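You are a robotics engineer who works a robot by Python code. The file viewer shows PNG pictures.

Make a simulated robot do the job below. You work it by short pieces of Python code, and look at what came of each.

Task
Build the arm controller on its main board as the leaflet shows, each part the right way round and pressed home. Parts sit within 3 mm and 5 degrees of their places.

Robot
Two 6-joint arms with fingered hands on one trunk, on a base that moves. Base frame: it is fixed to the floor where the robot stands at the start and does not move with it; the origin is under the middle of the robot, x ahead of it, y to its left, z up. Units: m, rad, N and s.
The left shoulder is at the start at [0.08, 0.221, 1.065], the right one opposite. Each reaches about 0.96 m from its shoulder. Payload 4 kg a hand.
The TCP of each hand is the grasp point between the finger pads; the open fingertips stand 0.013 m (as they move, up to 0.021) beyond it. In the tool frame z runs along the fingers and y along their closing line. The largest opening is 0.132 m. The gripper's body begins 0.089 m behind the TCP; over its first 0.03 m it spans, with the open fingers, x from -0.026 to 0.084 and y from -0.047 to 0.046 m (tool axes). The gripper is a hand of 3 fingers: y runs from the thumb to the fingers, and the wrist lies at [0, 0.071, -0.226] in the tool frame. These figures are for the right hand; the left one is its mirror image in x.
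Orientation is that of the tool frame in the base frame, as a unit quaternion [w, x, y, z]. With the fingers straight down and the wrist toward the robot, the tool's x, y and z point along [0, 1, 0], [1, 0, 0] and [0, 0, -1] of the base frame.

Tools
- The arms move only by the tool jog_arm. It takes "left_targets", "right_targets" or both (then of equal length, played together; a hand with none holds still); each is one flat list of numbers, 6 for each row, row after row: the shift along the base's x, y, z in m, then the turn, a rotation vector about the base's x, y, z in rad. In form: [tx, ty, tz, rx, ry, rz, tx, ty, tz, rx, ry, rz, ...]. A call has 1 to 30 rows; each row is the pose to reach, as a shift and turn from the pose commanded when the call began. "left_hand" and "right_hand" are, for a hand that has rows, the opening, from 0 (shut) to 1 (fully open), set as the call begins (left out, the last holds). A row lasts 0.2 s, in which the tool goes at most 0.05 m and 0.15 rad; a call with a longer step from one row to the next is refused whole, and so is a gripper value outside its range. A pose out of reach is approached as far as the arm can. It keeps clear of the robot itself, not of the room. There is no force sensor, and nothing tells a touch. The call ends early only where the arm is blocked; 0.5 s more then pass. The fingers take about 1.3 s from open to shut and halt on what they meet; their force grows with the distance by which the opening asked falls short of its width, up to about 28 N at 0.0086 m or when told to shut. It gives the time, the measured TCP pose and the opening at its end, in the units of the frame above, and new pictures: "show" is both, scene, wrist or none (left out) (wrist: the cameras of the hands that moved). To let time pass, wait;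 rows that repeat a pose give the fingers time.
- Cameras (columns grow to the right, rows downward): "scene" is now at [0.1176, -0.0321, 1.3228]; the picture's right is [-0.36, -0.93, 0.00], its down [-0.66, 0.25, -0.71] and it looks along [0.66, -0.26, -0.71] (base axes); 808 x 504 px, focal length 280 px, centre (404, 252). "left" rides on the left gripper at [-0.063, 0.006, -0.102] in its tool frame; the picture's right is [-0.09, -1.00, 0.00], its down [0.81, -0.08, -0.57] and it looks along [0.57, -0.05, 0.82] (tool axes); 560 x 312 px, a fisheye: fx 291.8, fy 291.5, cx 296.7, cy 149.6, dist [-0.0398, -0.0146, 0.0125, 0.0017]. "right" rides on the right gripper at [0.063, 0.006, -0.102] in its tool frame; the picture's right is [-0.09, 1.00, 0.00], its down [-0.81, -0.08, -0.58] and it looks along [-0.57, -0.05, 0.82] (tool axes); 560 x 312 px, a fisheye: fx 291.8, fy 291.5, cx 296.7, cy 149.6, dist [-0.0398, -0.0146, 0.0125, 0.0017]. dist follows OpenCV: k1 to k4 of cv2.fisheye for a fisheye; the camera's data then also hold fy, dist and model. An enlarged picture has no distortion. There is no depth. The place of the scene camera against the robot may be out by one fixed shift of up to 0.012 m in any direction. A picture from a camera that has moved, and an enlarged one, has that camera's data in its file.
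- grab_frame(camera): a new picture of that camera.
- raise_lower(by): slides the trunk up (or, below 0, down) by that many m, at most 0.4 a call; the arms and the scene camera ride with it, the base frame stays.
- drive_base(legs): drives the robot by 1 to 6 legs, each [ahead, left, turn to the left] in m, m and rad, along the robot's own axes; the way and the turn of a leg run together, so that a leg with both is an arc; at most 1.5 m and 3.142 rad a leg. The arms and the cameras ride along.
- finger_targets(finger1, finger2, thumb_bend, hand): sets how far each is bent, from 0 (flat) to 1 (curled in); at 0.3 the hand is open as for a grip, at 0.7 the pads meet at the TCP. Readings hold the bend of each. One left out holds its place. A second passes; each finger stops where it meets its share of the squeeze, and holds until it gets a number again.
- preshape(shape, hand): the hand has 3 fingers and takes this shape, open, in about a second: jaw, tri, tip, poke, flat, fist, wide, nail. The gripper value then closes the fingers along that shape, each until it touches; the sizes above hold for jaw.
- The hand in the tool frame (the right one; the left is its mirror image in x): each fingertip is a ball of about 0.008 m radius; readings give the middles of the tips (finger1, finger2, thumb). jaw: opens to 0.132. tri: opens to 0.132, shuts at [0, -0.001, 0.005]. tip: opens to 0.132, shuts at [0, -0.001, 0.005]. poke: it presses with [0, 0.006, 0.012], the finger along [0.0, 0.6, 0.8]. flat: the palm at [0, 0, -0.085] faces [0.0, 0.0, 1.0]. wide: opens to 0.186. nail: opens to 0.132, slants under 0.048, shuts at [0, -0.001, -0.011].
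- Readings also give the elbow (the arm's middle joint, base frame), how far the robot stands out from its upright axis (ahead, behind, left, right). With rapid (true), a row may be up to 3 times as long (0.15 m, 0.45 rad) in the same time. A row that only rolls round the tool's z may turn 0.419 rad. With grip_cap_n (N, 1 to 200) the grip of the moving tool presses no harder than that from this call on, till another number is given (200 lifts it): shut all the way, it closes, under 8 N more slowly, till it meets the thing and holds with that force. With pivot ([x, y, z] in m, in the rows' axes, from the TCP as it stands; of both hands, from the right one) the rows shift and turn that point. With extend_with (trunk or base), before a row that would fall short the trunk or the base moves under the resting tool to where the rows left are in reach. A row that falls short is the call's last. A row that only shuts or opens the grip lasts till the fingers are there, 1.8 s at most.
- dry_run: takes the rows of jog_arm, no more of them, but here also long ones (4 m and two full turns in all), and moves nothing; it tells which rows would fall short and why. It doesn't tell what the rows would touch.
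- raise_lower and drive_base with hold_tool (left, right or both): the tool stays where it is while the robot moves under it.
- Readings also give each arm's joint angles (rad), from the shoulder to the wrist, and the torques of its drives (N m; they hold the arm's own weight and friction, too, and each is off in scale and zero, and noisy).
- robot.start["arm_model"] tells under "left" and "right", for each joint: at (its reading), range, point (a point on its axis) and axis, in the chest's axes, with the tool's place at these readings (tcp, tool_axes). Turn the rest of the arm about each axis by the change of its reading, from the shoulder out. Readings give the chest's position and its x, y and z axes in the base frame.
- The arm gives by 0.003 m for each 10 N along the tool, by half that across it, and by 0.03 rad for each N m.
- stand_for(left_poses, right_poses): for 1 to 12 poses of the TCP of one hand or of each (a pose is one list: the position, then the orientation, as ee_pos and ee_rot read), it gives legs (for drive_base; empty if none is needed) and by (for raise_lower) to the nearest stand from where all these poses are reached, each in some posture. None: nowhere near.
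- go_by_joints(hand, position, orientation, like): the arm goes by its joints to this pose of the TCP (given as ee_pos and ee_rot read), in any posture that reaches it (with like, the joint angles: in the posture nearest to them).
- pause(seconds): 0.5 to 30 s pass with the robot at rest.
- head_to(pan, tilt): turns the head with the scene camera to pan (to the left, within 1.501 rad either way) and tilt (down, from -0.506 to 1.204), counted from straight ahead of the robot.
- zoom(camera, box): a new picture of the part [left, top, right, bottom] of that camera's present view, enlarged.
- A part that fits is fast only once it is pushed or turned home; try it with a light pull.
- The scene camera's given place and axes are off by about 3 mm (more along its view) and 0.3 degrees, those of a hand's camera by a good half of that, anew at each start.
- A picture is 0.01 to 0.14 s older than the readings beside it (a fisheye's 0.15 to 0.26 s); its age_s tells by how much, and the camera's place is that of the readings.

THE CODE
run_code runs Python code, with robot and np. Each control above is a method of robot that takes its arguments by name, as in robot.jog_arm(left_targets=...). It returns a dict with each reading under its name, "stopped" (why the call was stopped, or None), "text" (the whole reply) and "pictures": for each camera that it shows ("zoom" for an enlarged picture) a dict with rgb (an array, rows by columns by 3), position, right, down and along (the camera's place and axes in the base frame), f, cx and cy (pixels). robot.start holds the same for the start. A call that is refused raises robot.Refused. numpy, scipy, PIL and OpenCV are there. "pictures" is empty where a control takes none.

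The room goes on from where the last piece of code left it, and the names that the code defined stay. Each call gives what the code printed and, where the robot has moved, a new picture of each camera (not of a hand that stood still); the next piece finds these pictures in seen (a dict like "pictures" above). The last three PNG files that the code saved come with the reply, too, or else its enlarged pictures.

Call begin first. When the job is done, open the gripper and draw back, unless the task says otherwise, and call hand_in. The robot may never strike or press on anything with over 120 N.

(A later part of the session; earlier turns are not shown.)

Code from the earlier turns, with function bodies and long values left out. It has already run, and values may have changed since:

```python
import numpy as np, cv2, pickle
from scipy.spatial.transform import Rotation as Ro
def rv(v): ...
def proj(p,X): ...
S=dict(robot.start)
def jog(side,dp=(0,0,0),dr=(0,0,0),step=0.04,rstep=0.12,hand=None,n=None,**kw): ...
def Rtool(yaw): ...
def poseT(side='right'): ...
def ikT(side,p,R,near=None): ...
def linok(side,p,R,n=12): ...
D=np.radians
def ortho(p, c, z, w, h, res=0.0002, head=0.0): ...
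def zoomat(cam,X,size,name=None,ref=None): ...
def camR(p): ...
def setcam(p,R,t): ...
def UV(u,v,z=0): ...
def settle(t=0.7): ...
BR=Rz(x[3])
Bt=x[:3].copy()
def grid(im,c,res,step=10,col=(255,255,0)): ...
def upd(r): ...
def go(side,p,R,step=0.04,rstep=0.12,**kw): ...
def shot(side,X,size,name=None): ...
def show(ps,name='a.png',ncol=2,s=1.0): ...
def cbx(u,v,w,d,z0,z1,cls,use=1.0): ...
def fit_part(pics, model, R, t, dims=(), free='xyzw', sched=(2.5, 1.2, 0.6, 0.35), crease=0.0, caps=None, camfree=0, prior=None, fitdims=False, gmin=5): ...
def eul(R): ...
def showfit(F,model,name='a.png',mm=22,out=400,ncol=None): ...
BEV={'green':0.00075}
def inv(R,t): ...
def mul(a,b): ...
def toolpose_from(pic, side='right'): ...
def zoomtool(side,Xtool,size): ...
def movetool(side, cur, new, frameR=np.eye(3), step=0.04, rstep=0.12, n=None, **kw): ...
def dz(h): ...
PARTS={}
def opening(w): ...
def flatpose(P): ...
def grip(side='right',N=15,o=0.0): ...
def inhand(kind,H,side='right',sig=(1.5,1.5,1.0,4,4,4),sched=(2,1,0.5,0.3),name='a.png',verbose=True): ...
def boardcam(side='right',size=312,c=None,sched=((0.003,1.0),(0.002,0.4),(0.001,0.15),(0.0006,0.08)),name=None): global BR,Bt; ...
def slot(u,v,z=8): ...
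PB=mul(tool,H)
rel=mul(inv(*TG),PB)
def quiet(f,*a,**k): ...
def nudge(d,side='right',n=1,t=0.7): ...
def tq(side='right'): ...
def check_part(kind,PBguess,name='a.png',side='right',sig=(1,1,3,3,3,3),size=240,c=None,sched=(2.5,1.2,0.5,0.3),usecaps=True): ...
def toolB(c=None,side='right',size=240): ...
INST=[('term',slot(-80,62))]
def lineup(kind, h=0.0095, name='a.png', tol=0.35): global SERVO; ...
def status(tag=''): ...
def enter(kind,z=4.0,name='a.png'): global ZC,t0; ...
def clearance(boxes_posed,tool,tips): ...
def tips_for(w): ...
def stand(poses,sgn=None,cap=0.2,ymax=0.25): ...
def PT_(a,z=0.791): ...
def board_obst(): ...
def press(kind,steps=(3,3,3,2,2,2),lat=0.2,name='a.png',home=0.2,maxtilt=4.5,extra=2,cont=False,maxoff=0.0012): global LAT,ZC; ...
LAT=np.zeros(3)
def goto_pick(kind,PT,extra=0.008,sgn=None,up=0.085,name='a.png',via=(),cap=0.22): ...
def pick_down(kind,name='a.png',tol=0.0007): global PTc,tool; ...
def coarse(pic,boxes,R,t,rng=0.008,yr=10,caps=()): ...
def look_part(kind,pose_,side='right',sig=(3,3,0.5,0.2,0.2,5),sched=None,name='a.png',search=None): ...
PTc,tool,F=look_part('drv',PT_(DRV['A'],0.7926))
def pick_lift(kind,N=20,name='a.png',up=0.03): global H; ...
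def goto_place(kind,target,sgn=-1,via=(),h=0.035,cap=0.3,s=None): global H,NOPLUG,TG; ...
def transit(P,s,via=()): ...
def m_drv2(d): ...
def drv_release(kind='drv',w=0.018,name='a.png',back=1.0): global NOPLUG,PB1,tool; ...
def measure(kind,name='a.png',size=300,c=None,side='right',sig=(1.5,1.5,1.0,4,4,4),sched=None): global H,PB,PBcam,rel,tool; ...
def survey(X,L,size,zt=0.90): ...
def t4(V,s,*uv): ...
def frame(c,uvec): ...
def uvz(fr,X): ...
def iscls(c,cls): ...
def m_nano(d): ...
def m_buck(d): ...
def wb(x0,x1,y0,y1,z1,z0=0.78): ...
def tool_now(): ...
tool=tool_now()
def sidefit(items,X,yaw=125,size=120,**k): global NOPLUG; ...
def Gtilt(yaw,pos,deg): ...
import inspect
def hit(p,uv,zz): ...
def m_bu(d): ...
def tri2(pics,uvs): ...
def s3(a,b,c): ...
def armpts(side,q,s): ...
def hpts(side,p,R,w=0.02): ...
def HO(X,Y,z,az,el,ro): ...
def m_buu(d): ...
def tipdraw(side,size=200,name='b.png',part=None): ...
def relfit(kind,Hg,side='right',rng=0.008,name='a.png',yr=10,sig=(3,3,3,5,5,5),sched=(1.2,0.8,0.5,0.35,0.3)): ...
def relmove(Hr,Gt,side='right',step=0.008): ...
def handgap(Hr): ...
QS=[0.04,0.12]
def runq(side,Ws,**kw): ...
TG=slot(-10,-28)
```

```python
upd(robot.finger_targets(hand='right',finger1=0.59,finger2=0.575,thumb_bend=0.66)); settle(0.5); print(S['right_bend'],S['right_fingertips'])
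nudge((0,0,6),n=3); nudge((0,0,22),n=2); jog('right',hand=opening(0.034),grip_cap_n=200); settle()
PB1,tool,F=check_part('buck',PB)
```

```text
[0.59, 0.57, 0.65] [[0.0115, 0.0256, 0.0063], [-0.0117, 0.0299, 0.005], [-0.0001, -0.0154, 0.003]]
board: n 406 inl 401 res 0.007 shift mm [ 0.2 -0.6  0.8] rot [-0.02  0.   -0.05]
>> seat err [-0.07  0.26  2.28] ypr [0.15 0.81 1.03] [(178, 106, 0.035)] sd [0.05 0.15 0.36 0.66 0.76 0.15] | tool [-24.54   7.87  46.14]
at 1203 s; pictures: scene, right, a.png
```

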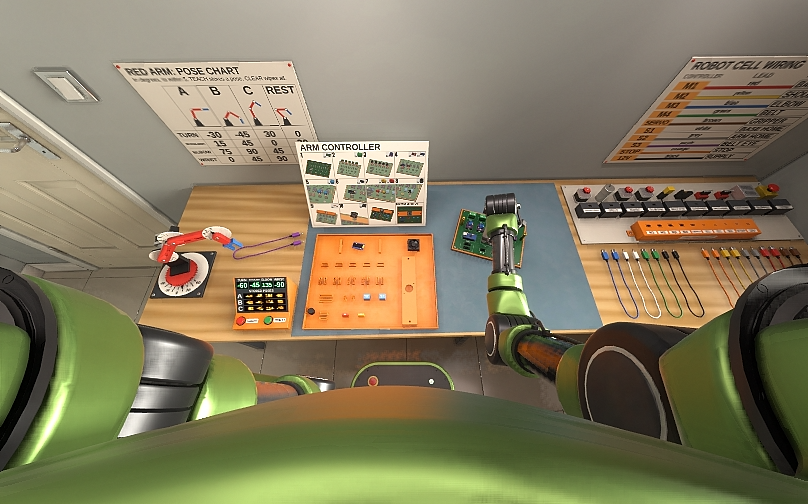

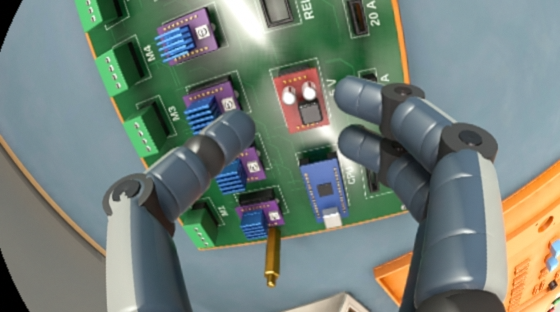

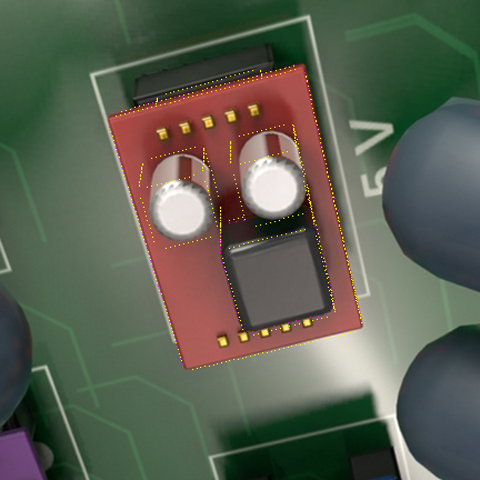

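```python
G0=(np.array([[0,-0.9994,0.0349],[-1,0,0],[0,-0.0349,-0.9994]]),np.array([-0.001,-0.0045,0.0089])); G0=(Ro.from_matrix(G0[0]).as_matrix(),G0[1]); PARTS['buck']['G']=G0
PB=(TG[0],TG[1]+[0,0,0.0025]); Tg=mul(PB,G0)
for w in (0.022,0.024,0.026): print(w,clearance(board_obst()+[('buck',PB,PARTS['buck']['model'](PARTS['buck']['dims']))],Tg,tips_for(w)),clearance(board_obst(),Tg,tips_for(w)))
jog('right',hand=opening(0.023)); movetool('right',tool,mul(dz(0.012),Tg),BR,step=0.01,rstep=0.06); settle()
PB1,tool,F=check_part('buck',PB,name=None); movetool('right',tool,Tg,BR,step=0.005); settle(); PB1,tool,F=check_part('buck',PB); print((tool[1]-Tg[1])*1e3,S['right_fingertips'])
```

```text
0.022 (np.float64(0.7), 'buck', 3) (np.float64(2.0), 'drv0', 7)
0.024 (np.float64(1.5), 'drv0', 7) (np.float64(1.5), 'drv0', 7)
0.026 (np.float64(1.1), 'drv0', 7) (np.float64(1.1), 'drv0', 7)
board: n 453 inl 443 res 0.009 shift mm [-0.4  0.7  0.4] rot [-0.01 -0.02 -0.04]
>> seat err [-0.09  0.07  2.73] ypr [0.12 0.79 0.35] [(177, 106, 0.045)] sd [0.06 0.2  0.38 0.44 0.66 0.14] | tool [-29.32   5.6   32.12]
board: n 455 inl 447 res 0.008 shift mm [ 0.4  1.4 -0.7] rot [-0.   -0.08 -0.08]
>> seat err [-0.09  0.04  2.76] ypr [0.16 0.32 0.13] [(177, 124, 0.029)] sd [0.05 0.19 0.31 0.36 0.46 0.14] | tool [-29.59   5.37  19.01]
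[-0.5896 -0.1332 -0.3874] [[0.0111, 0.0194, 0.005], [-0.0116, 0.0191, 0.0049], [-0.0002, -0.0211, 0.0036]]
at 1208 s; pictures: scene, right, a.png
```

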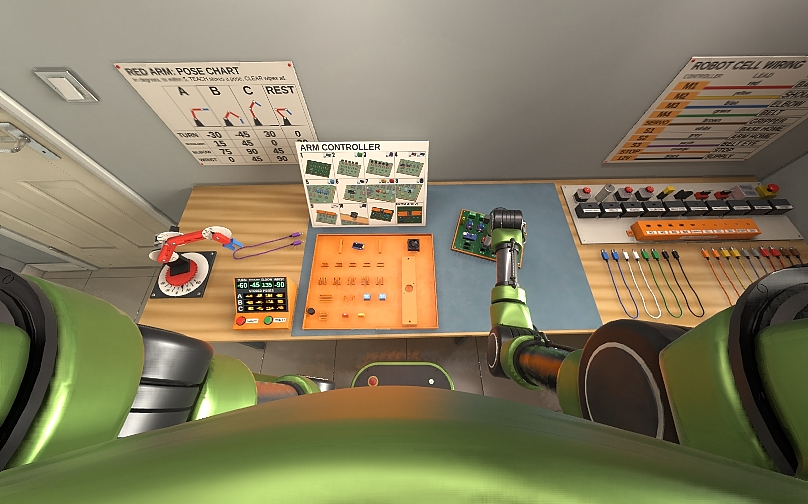

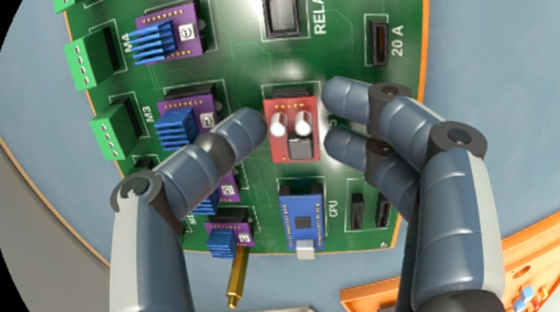

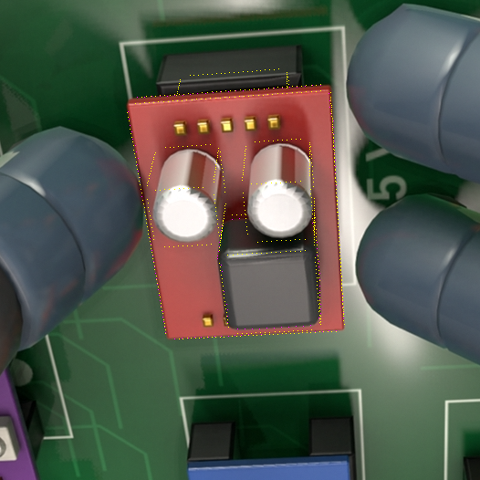

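```python
grip(N=14); tool=toolB(); H=mul(inv(*tool),PB1); PB=PB1; NOPLUG=True; quiet(measure,'buck',None); t0=tq(); ZC=rel[1][2]*1e3; status('held')
press('buck',steps=(2.5,2.5,2.5,2.5),lat=0.15,home=-9,name='a.png'); print(S['right_fingertips'],clearance(board_obst(),tool,S['right_fingertips']))
z=rel[1][2]*1e3; nudge(-LAT+[0,0,z-ZC+2.0],n=4); quiet(measure,'buck','b.png'); status('pull'); print(S['right_fingertips'])
```

```text
grip w 0.0184 [[0.0121, 0.0159, 0.0046], [-0.0122, 0.0155, 0.0048], [0.0005, -0.0173, 0.0034]]
held seat [0.13 0.02 3.07] ypr [-0.1  0.3  0.1] tool [-29.1   5.5  20.1] H [-4.5 -0.9  9.1] F [0. 0. 0.]
cmd 0.6 seat [ 0.11 -0.03  3.15] ypr [-0.1  0.4  0.1] tool [-29.    5.5  19.3] H [-4.4 -0.9  8.2] F [ 0.7 -0.8  1.6]
cmd -1.9 seat [0.15 0.01 3.04] ypr [-0.1  0.5  0.1] tool [-28.9   5.5  19. ] H [-4.5 -0.7  8. ] F [-1.  -0.5  4.8]
cmd -4.4 seat [0.14 0.04 3.02] ypr [-0.1  0.8  0.2] tool [-28.9   5.6  18.3] H [-4.4 -0.7  7.3] F [-0.3 -0.5  5.7]
cmd -6.9 seat [0.15 0.05 2.94] ypr [-0.1  0.5  0.2] tool [-28.9   5.5  17.7] H [-4.5 -0.8  6.8] F [ 0.2 -0.5  9.2]
[[0.0116, 0.0163, 0.0047], [-0.0118, 0.0164, 0.0036], [0.0001, -0.0179, 0.0029]] (np.float64(3.1), 'drv0', 7)
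pull seat [ 0.01 -0.59  4.1 ] ypr [-0.2  1.7 -0.5] tool [-29.5   5.6  21.4] H [-3.8 -1.2  9.4] F [-1.1 -0.3 -0.3]
[[0.0121, 0.0154, 0.0039], [-0.0128, 0.0152, 0.0046], [0.0003, -0.0172, 0.0038]]
at 1218 s; pictures: scene, right, a.png
```

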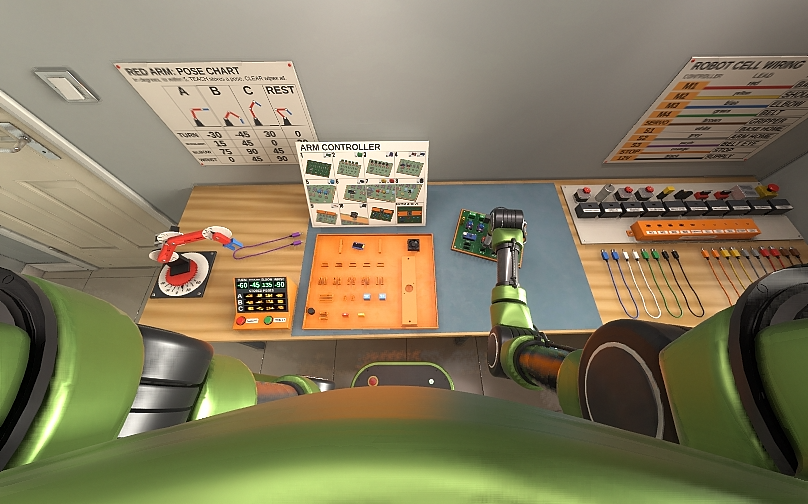

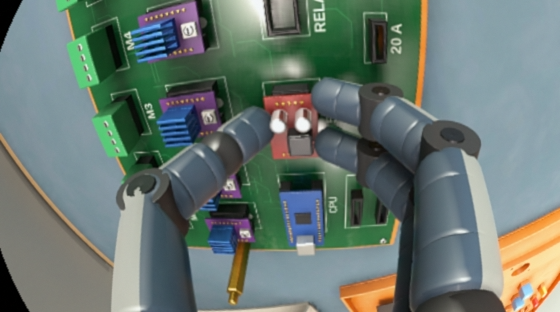

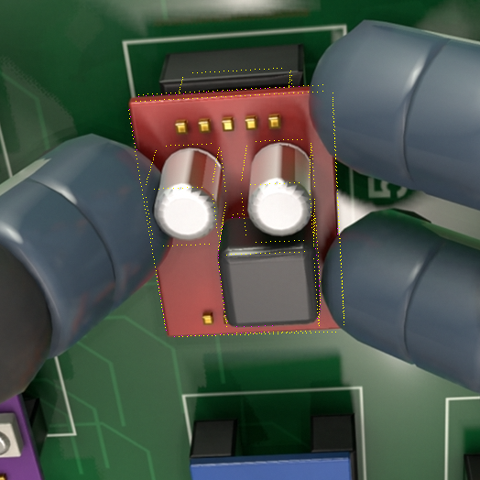

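```python
nudge((0,0,2.2),n=2); quiet(measure,'buck','a.png'); status('pull2'); print(S['right_fingertips'])
PB2,tl,F=check_part('buck',(TG[0],TG[1]+[0,0,0.003]),sig=(0.15,0.15,3,1,1,1),name='b.png')
```

```text
pull2 seat [-0.05 -0.65  4.3 ] ypr [-0.3  2.1 -0.4] tool [-28.8   5.4  23. ] H [-3.9 -0.4 10.7] F [-0.7  2.5 -2.6]
[[0.012, 0.0142, 0.0035], [-0.0128, 0.0139, 0.0052], [-0.0002, -0.0157, 0.0039]]
board: n 419 inl 415 res 0.008 shift mm [0.4 0.7 0.3] rot [ 0.    0.02 -0.09]
>> seat err [0.12 0.01 3.04] ypr [-0.17  0.36  0.04] [(111, 67, 0.044)] sd [0.05 0.13 0.23 0.31 0.61 0.17] | tool [-28.84   5.42  23.03]
at 1219 s; pictures: scene, a.png, b.png
```

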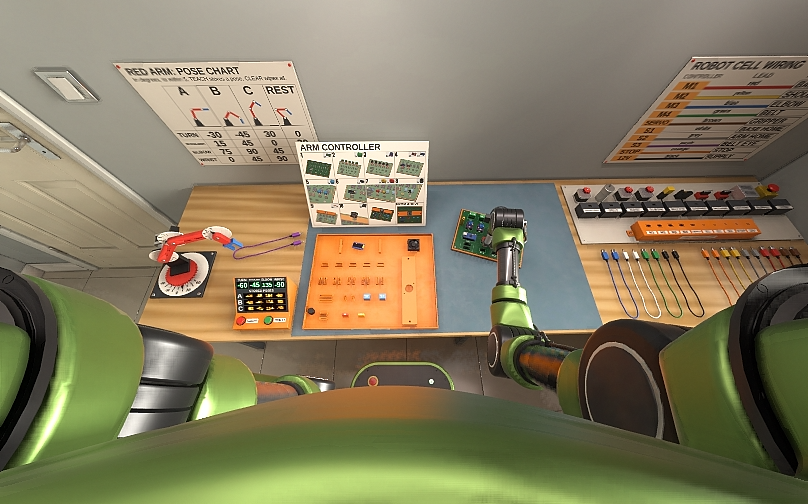

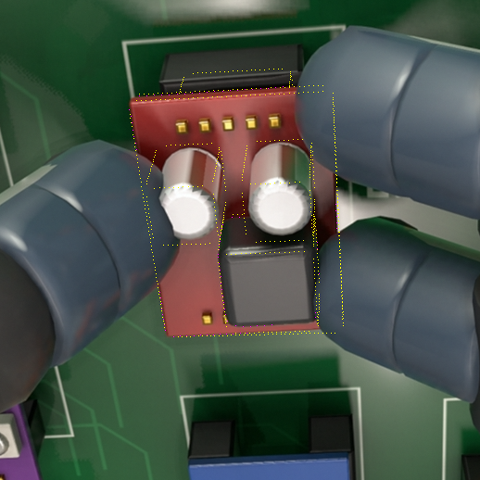

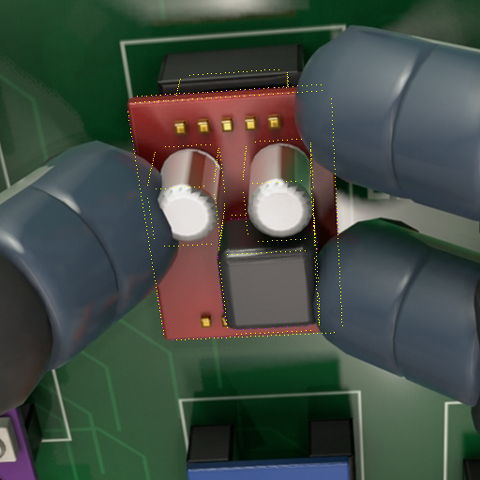

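```python
nudge((0,0,-3.0),n=2); PB=PB2; drv_release('buck',w=0.024,back=0.5)
INST.append(('buck',slot(-10,-28,11.2)))
# look at the relay sockets while here
pb,_=boardcam('right',312,UV(30,-40,0)); z=shot('right',BR@UV(45,-40,5)+Bt,170,'b.png')
```

```text
board: n 491 inl 488 res 0.009 shift mm [ 1.5 -1.   1. ] rot [-0.11  0.01 -0.09]
>> seat err [0.16 0.42 2.24] ypr [-0.08  1.06  1.12] [(178, 115, 0.046)] sd [0.05 0.18 0.38 0.53 0.69 0.14] | tool [-29.27   6.33  58.05]
board: n 557 inl 535 res 0.019 shift mm [ 1.5 -0.9  1. ] rot [-0.11  0.01 -0.08]
at 1227 s; pictures: scene, right, a.png, b.png
```

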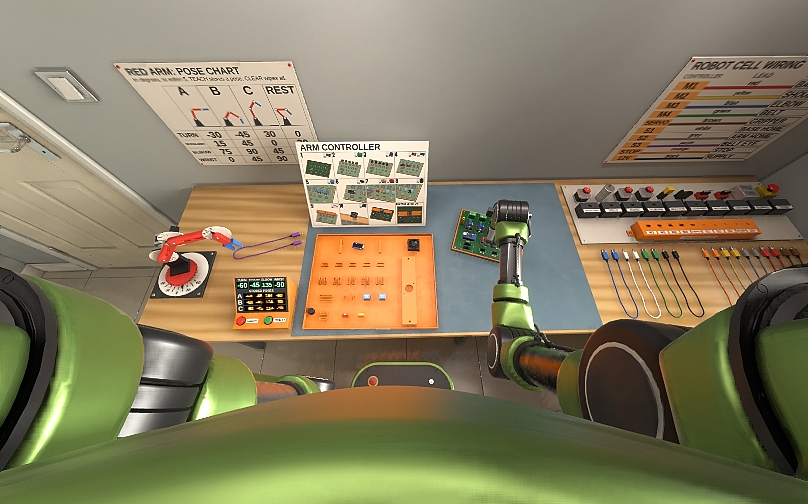

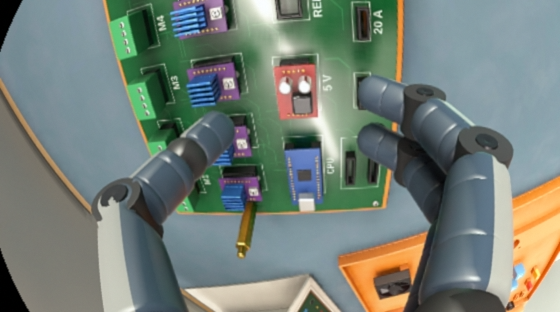

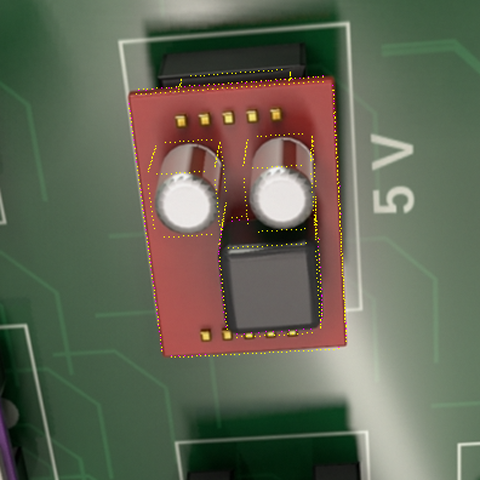

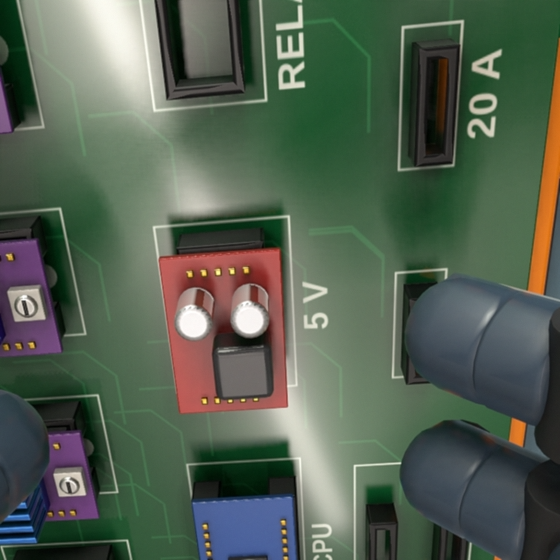

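```python
QS[:]=[0.04,0.12]
XR=np.array([0.583,0.056,0.80]); ps=[(Rtool(D(y)),np.r_[XR[:2],0.87]) for y in (120,150,180)]; s=stand(ps,-1); print(s)
jog('right',hand=0.5); p,R=poseT(); go('right',[p[0],p[1],0.90],R,step=0.025)
transit((Rtool(D(180)),np.r_[XR[:2],0.90]),s[1:])
V=survey(XR,[(180,0.86,0.02),(150,0.86,0.02),(120,0.86,0.02)],190)
show(V,'a.png',3,0.8)
```

```text
[ 0.2452  0.2    -0.04    1.52  ]
path arm 0 0.017
at 1241 s; pictures: scene, right, left, a.png
```

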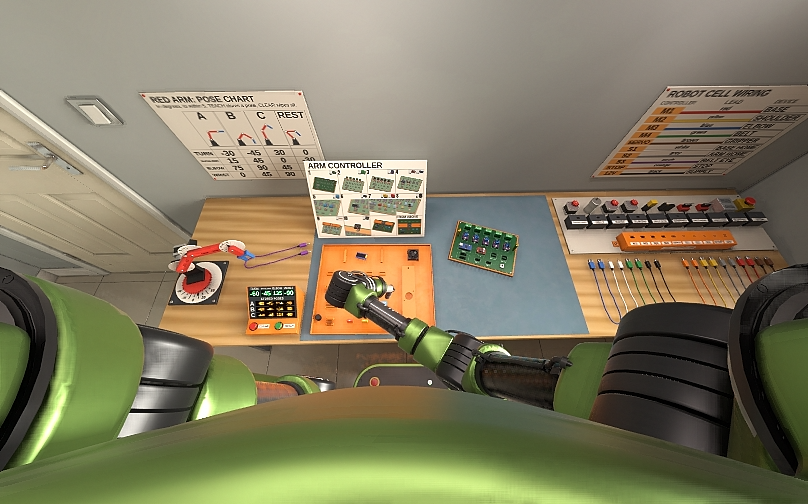

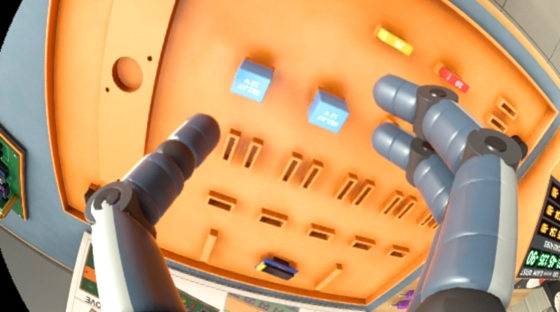

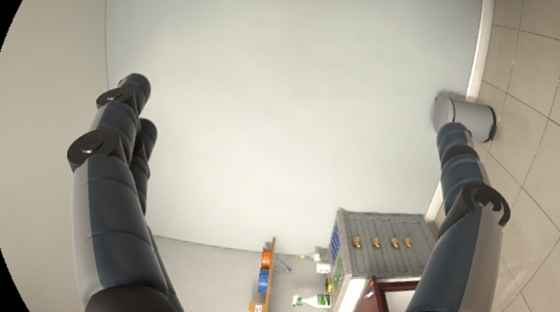

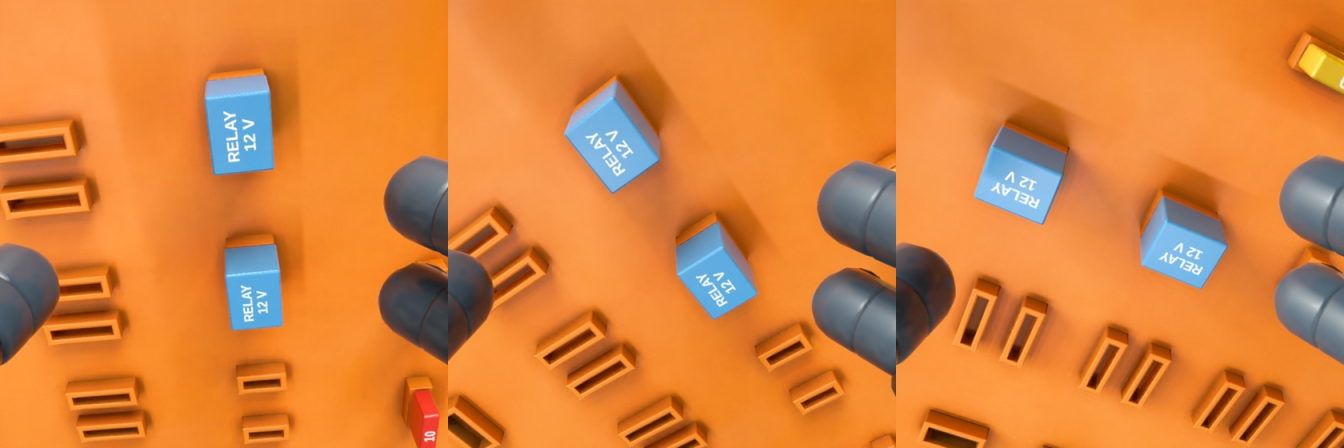

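```python
print(BEV, PARTS['term']['model'](PARTS['term']['dims']), {k:v for k,v in PARTS['term'].items() if k!='model'})
def m_rel(d): return [cbx(0,0,d[0],d[1],0,d[2],'sky')]
RL=[]
for Y in (0.082,0.031):
    R0,t0_=coarse(V[1],m_rel([20,16,16]),np.eye(3),np.array([0.583,Y,0.7915]),0.006,5)
    F=fit_part(V,m_rel,R0,t0_,dims=[20,16,16],free='xyzw',fitdims=[0,1,2],sched=(2.5,1.5,0.8,0.5),crease=0.0)
    print(F['t'],eul(F['R']).round(1),np.round(F['dims'],2),F['stat']); RL.append(F)
    showfit(F,m_rel,'a.png' if Y>0.05 else 'b.png',mm=22,out=400)
```

```text
{'green': 0.00075, 'purple': 0.00015, 'blue': 0.0001, 'black': 0.0002, 'silver': 0.0003, 'pcb': 0.00015, 'red': 0.00015, 'grey': 0.001, 'usb': 0.0006} [(array([-0.0075, -0.012 ,  0.    ]), array([0.0075, 0.012 , 0.016 ]), 'green', 1.0)] {'dims': [24, 15, 16], 'mid': 0.008, 'size': 100, 'width': 0.015, 'G': (array([[-0., -1.,  0.],
       [-1.,  0.,  0.],
       [ 0.,  0., -1.]]), array([0.    , 0.    , 0.0137]))}
[0.5771 0.0737 0.7921] [0.3 0.  0. ] [19.9  16.02 16.26] [(120, 118, 0.036), (120, 63, 0.09), (120, 25, 0.451)]
[0.5773 0.0239 0.8078] [0.6 0.  0. ] [18.44 15.06  9.22] [(102, 62, 0.049), (102, 31, 0.088), (102, 56, 0.054)]
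at 1241 s; pictures: a.png, b.png
```

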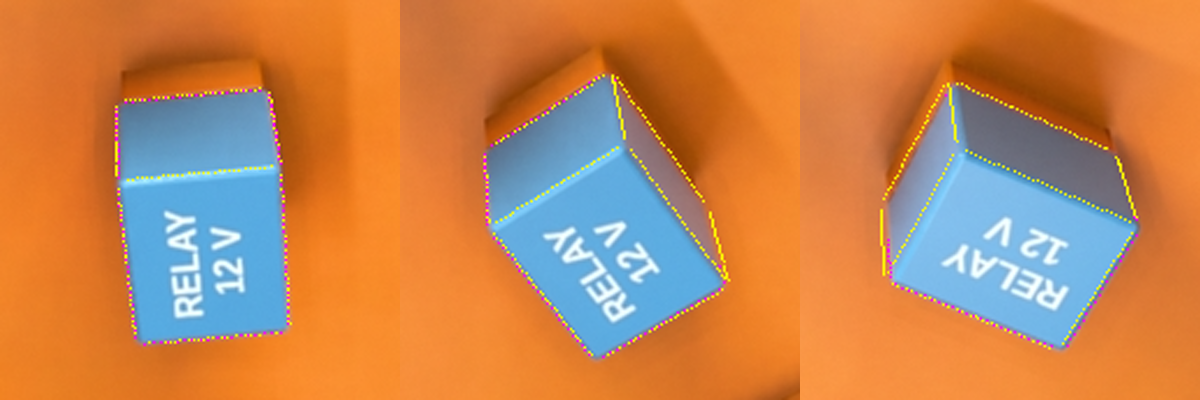

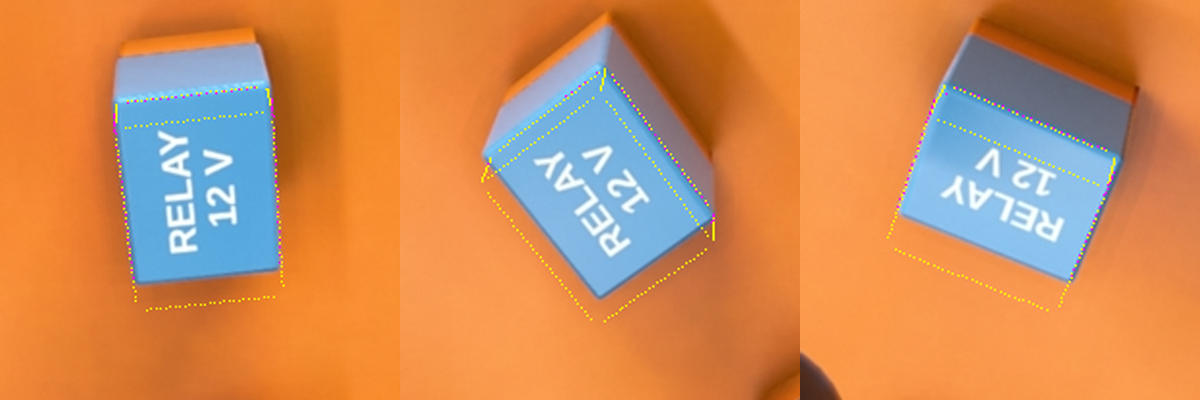

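```python
BEV['sky']=0.0006; NOPLUG=False
PARTS['relay']=dict(model=m_rel,dims=[20,16,16],mid=0.008,size=100,width=0.016,G=(PARTS['term']['G'][0],np.array([0,0,0.0137])),pre=0.018)
for u in (40,80):
    print([clearance(board_obst(),mul(slot(u,-28),PARTS['relay']['G']),tips_for(w)) for w in (0.014,0.020,0.024)])
PT1=PT_((0,0.5771,0.0737),0.7917); PT2=PT_((0,0.577,0.0235),0.7917)
F=goto_pick('relay',PT1,extra=0.012,sgn=-1,name=None); F=pick_down('relay')
```

```text
[(np.float64(3.8), 'drv40', 7), (np.float64(2.3), 'drv40', 7), (np.float64(1.5), 'drv40', 7)]
[(np.float64(3.8), 'drv80', 7), (np.float64(2.3), 'drv80', 7), (np.float64(1.5), 'drv80', 7)]
stand [ 0.3983  0.2    -0.04    1.52  ]
path arm 0 0.007
part T [0.5761 0.0732 0.7921] [ 0.3  0.  -0. ] [(118, 95, 0.038)] | tool-grasp mm [ 1.43  0.33 29.49] deg [-0.1 -0.   0.2]
part T [0.5767 0.0741 0.7923] [ 0.2  0.  -0. ] [(118, 86, 0.04)] | tool-grasp mm [ 0.03  0.28 17.55] deg [ 0.  -0.1  0.2]
part T [0.5769 0.0733 0.7925] [ 0.1  0.  -0. ] [(118, 81, 0.041)] | tool-grasp mm [-0.72 -0.08 -0.51] deg [-0.  -0.  -0.5]
part T [0.5764 0.0739 0.7927] [ 0.2  0.  -0. ] [(118, 77, 0.032)] | tool-grasp mm [0.08 0.69 0.09] deg [-0.   0.1 -0.4]
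at 1252 s; pictures: scene, right, a.png
```

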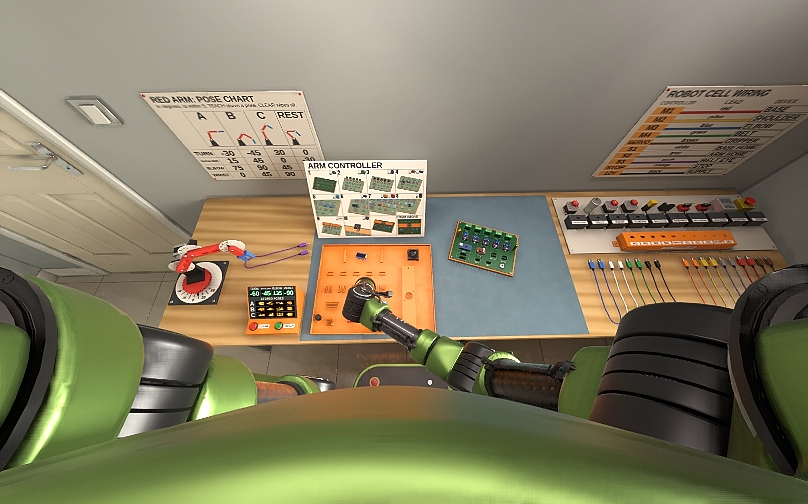

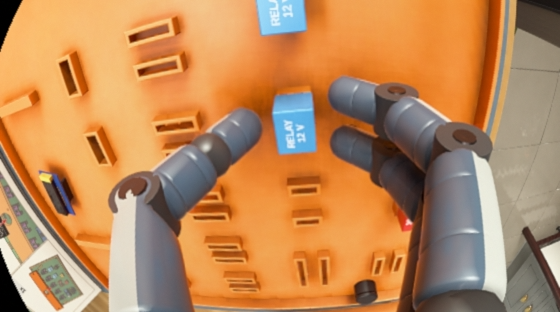

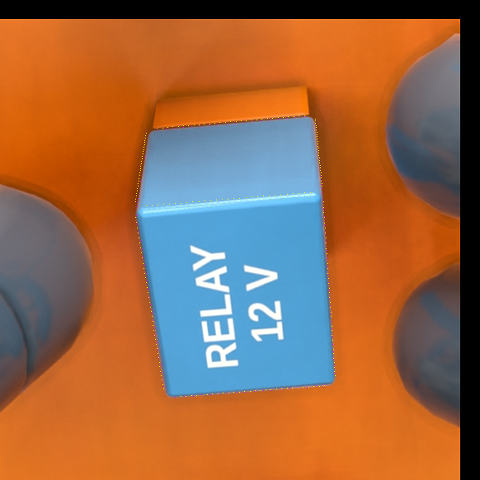

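```python
PARTS['relay']['G']=(PARTS['term']['G'][0],np.array([0,0,0.015]))
G=mul(flatpose(PTc),PARTS['relay']['G']); movetool('right',tool,(tool[0],G[1])); settle(); PTc,tool,F=look_part('relay',flatpose(PTc),name=None,sig=(2,2,0.4,0.2,0.2,3),sched=(2,1,0.5,0.3))
F=pick_lift('relay',N=16)
```

```text
part T [0.5768 0.0732 0.7929] [ 0.2  0.  -0. ] [(118, 81, 0.043)] | tool-grasp mm [-0.17 -0.45 -0.  ] deg [ 0.   0.  -0.4]
in hand mm [-0.48  0.78 14.26] rot [2.2 3.1 2.7] [(101, 96, 0.054)] [[0.0117, 0.0138, 0.0044], [-0.0122, 0.0141, 0.0054], [0.0001, -0.0125, 0.0045]]
at 1260 s; pictures: scene, right, a.png
```

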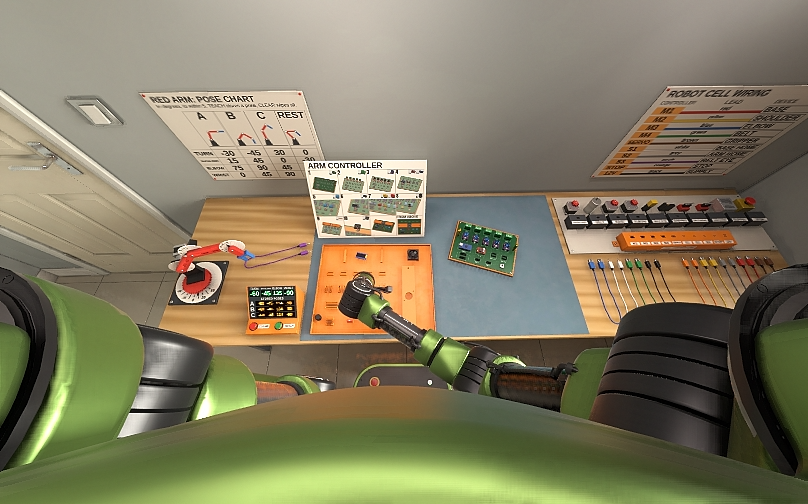

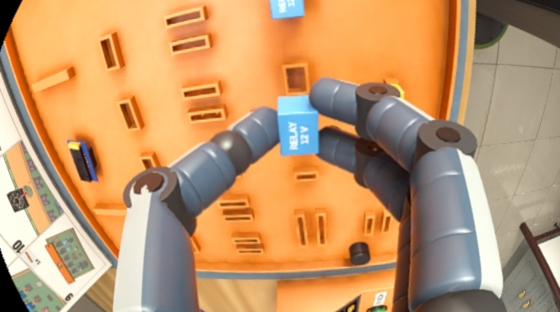

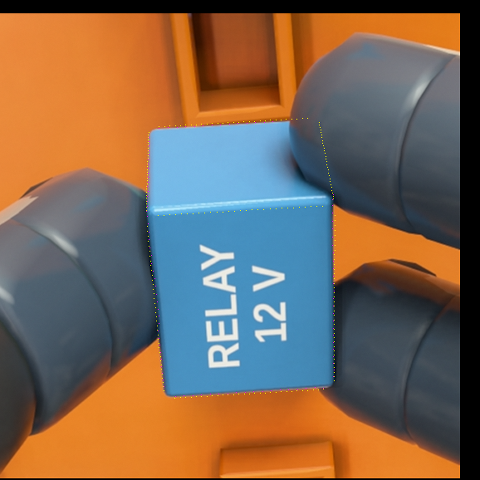

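```python
for cr in (0.5,1.0):
    PARTS['relay']['crease']=cr; H1,F=inhand('relay',H,name='c.png')
PARTS['relay']['crease']=0.7; H=H1
QS[:]=[0.03,0.10]
goto_place('relay',slot(40,-28),sgn=-1,cap=0.2); measure('relay','both')
```

```text
in hand mm [-0.57  0.78 14.1 ] rot(tool axes) [2.34 1.31 2.77] sd [0.2  0.14 0.33 0.56 0.56 0.36] [(119, 100, 0.056)]
in hand mm [-0.63  0.76 14.2 ] rot(tool axes) [2.42 0.98 2.7 ] sd [0.2  0.14 0.36 0.56 0.44 0.35] [(119, 107, 0.052)]
stand [ 0.2  -0.16  1.55] 0.20
path arm 0 0.013
clearance [(np.float64(16.4), 'drv40', 7), (np.float64(8.1), 'drv40', 7), (np.float64(4.8), 'drv40', 7)]
board: n 665 inl 614 res 0.024 shift mm [-0.1  0.   0.2] rot [ 0.05 -0.03 -0.  ]
in hand [-1.07  0.75 14.23] [ 0.9 -0.2  3.6] sd [0.19 0.14 0.3  0.54 0.39 0.34] [(118, 105, 0.035)] >> seat [-0.83  0.14 35.12] ypr [-0.35  0.34 -0.48]
at 1269 s; pictures: scene, right, left, c.png, b.png, a.png
```

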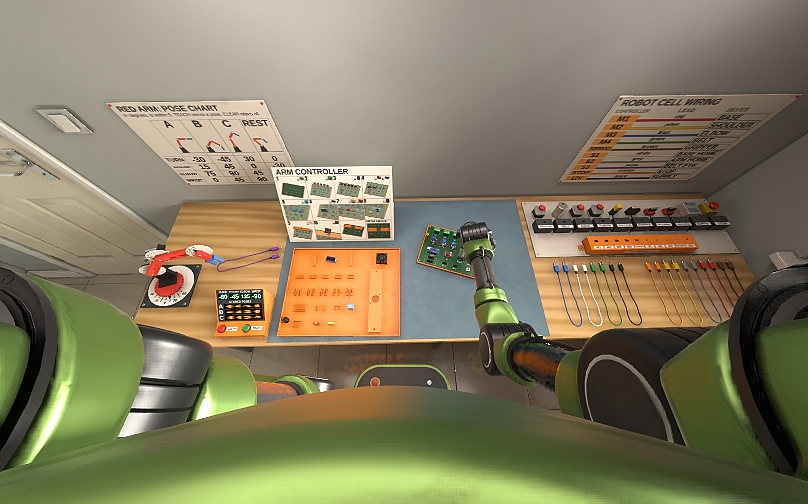

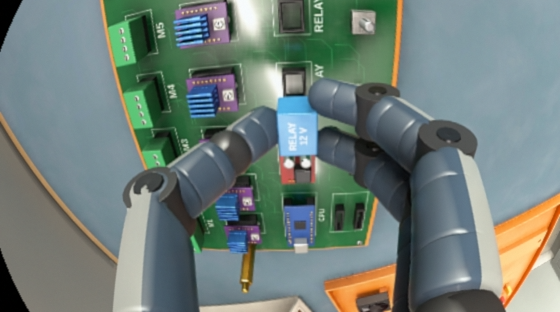

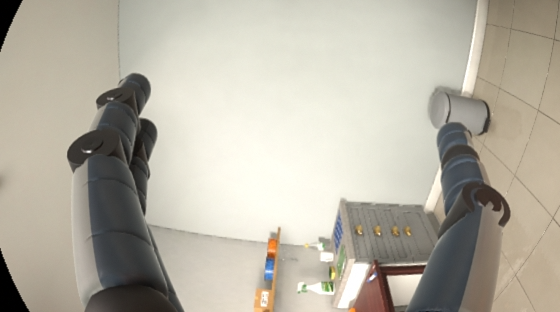

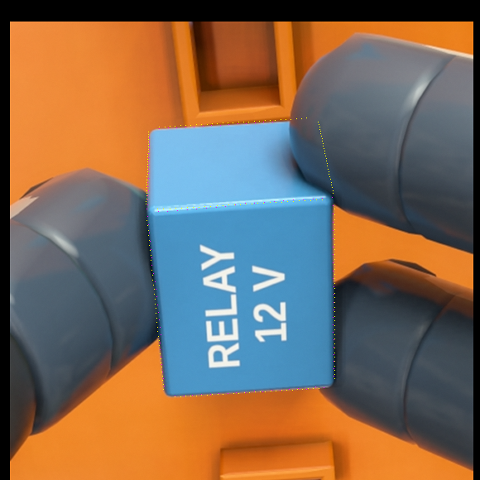

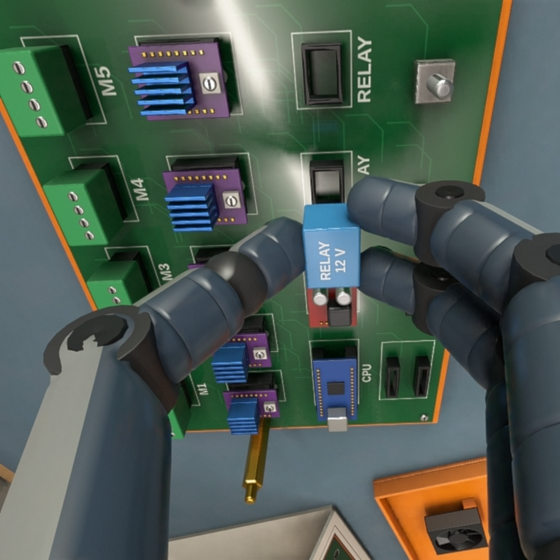

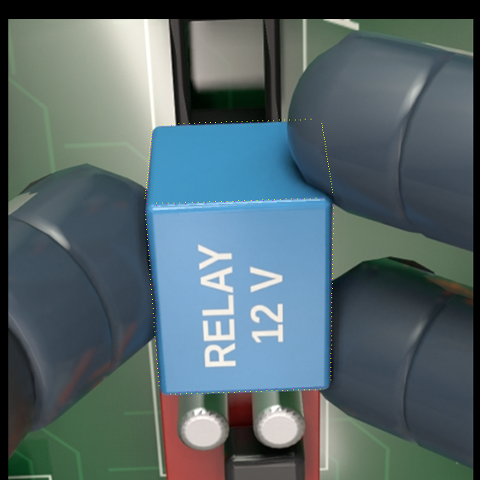

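```python
lineup('relay',h=0.010,name=None); enter('relay',z=4.0,name='a.png')
```

```text
board: n 663 inl 610 res 0.024 shift mm [-0.1  0.   0.2] rot [ 0.05 -0.03 -0.  ]
in hand [-1.05  0.74 14.2 ] [ 1.  -0.2  3.7] sd [0.19 0.14 0.3  0.54 0.38 0.34] [(118, 105, 0.034)] >> seat [-0.82  0.12 35.16] ypr [-0.39  0.32 -0.47]
  at [ 0.42  0.39 12.03] ypr [-0.12 -0.09  0.03]
  at [ 0.49 -0.31 10.28] ypr [-0.08 -0.05 -0.11]
aim centre [ 0.16 -0.1  10.09]
enter seat [ 0.03 -0.2   6.11] ypr [-0.8  0.7 -0.2] tool [-26.5 -41.2  27.6] H [-1.2  1.2 13.5] F [-1.7 -0.7  4.1]
at 1275 s; pictures: scene, right, a.png
```

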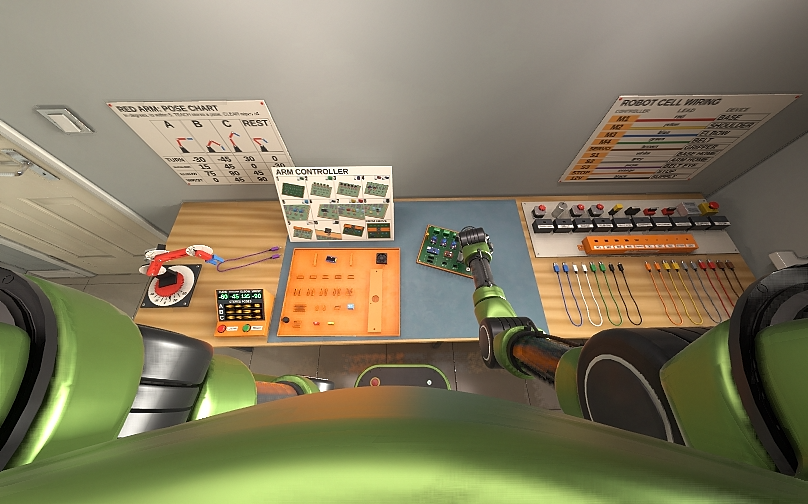

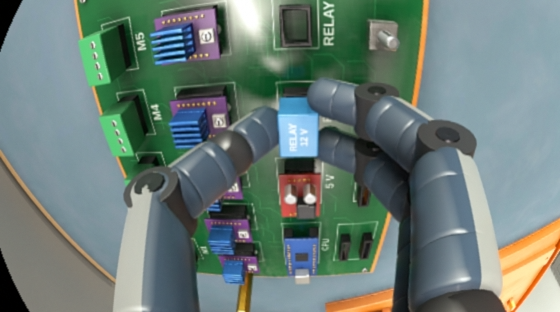

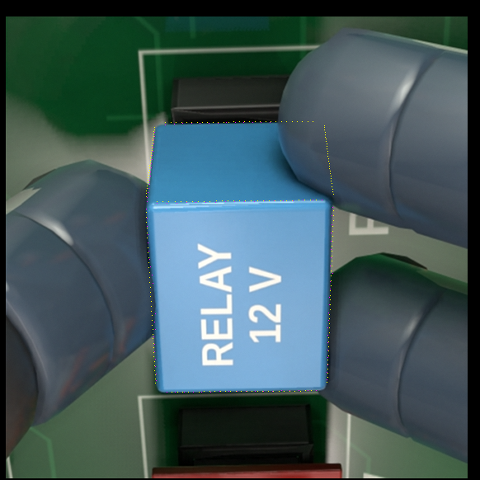

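```python
nudge((0,0,32),n=3); quiet(measure,'relay',None); status('up')
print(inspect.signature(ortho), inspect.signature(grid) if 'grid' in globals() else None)
pb,_=boardcam('right',312,UV(50,-30,0))
def bshot(X,size):
    raw=shot('right',BR@X+Bt,size); return setcam(raw,camR(pb),pb['position']) if False else raw
tl=toolpose_from(pb,'right')
def bzoom(X,size):
    raw=zoomtool('right',tl[0].T@(X-tl[1]),size); return setcam(raw,camR(pb),pb['position'])
def orthoB(pic,u0,v0,z,half=15,ppm=16):
    a=np.arange(-half*ppm,half*ppm)/ppm; U,Vv=np.meshgrid(u0+a,v0-a); P=np.stack([Vv,-U,np.full(U.shape,z)],-1)*1e-3
    uv=proj(pic,P).astype(np.float32); im=cv2.remap(pic['rgb'].astype(np.uint8),uv[...,0],uv[...,1],cv2.INTER_CUBIC)
    im=(255*(im/255.)**0.6).astype(np.uint8)
    for k in range(-half,half+1,5):
        c=int((k+half)*ppm); col=(255,0,0) if k==0 else (255,255,0)
        for j in range(0,2*half*ppm,8): cv2.circle(im,(c,j),0,col); cv2.circle(im,(j,c),0,col)
    return im
show([orthoB(bzoom(UV(u,-28,7.5),80),u,-28,7.5) for u in (40,80)],'a.png',2)
```

```text
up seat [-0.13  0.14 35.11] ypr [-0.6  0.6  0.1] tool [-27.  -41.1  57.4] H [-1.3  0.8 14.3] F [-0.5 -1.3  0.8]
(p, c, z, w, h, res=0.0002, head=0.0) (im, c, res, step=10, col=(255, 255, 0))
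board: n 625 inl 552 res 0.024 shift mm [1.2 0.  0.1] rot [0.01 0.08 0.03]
at 1277 s; pictures: scene, right, a.png
```

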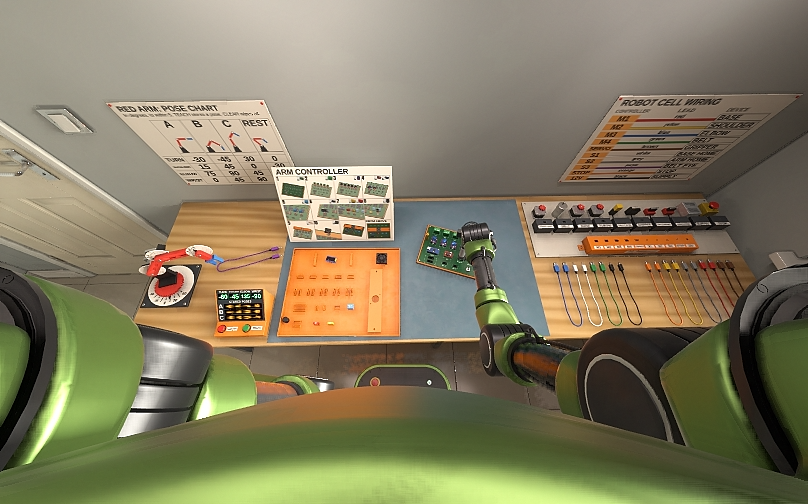

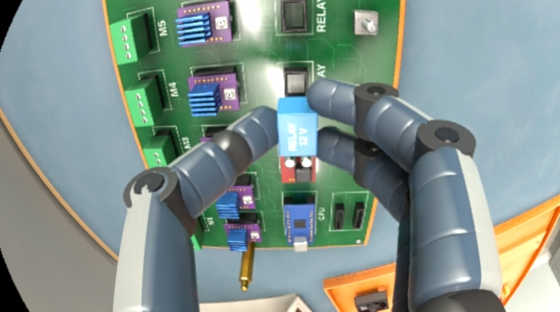

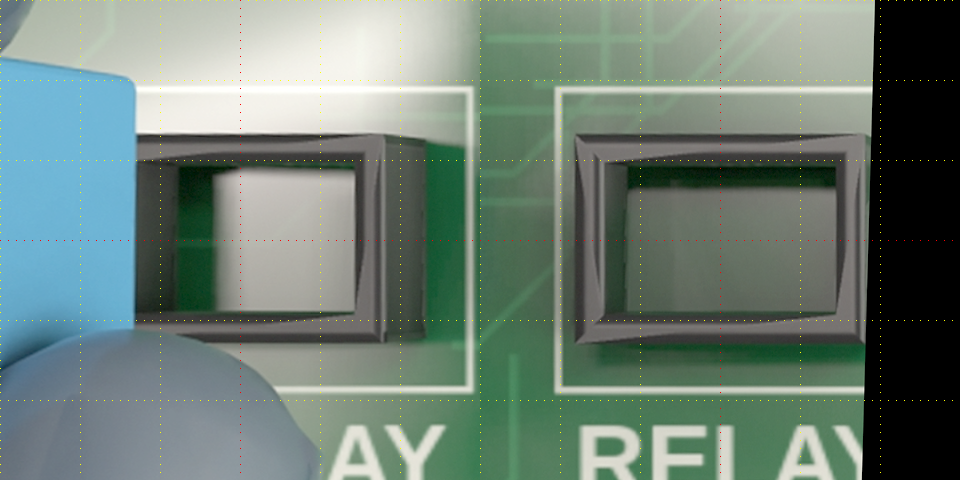

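```python
p,R=poseT(); P0=(R,p)
go('right',p+[-0.02,0.0,0.10],R,step=0.03)
Rn=rv(np.array([0,0,D(-25)]))@R; Rn=rv(np.array([1.0,0,0])*D(55))@Rn; pn=np.array([0.66,-0.25,1.0]); print(linok('right',pn,Rn),ikT('right',pn,Rn),Rn[:,2],hpts('right',pn,Rn)[:,2].min())
Rn2=rv(np.array([0,1.0,0])*D(60))@rv(np.array([0,0,D(-50)]))@R; print(linok('right',pn,Rn2),ikT('right',pn,Rn2),Rn2[:,2])
```

```text
0.18407056071058925 (array([ 0.0935, -0.1434,  0.    ,  1.8044,  0.5143, -1.1747, -2.3889]), np.float64(0.6130343688034081)) [-0.013   0.8245 -0.5657] 0.9740242379940248
0.028559716647047706 (array([-0.3277,  0.806 ,  0.    ,  0.3369, -0.4003, -1.9365, -2.028 ]), np.float64(0.07066846325968945)) [-0.8698  0.0142 -0.4933]
at 1278 s; pictures: scene, right
```

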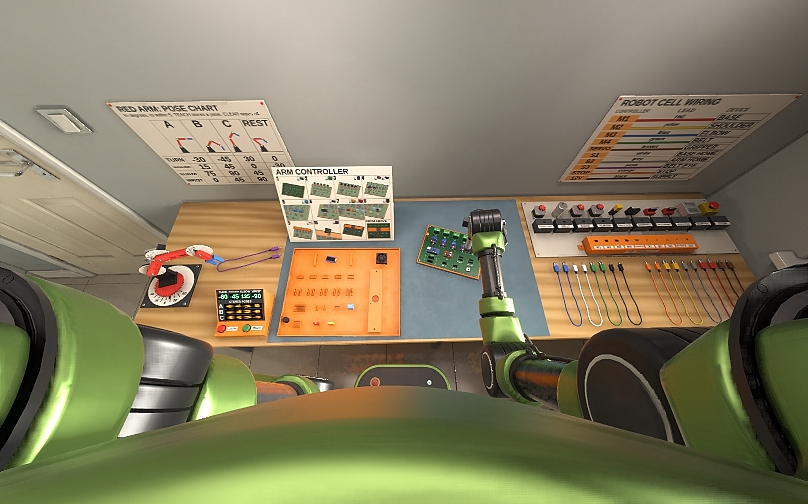

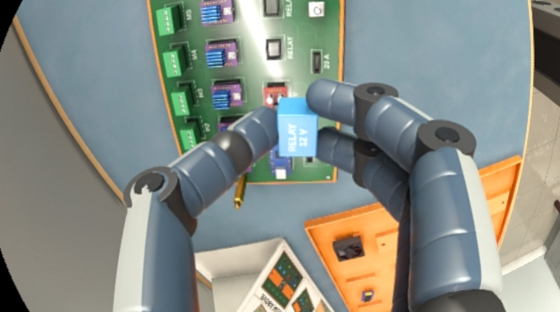

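```python
Rn=rv(np.array([1.0,0,0])*D(95))@rv(np.array([0,0,D(-45)]))@P0[0]; pn=np.array([0.60,-0.28,1.05]); print(linok('right',pn,Rn),ikT('right',pn,Rn),Rn.round(2),hpts('right',pn,Rn)[:,2].min())
go('right',pn,Rn,step=0.03,rstep=0.09); settle(); z=zoomat('scene',pn+Rn[:,2]*0.012,36,'a.png')
```

```text
0.16593137871225494 (array([ 0.427 , -0.1585,  0.    ,  1.592 ,  1.0817, -1.5423, -2.346 ]), np.float64(0.4648528856635914)) [[-0.85 -0.52 -0.01]
 [ 0.05 -0.09  0.99]
 [-0.52  0.85  0.1 ]] 0.9684919151657203
at 1284 s; pictures: scene, right, a.png
```

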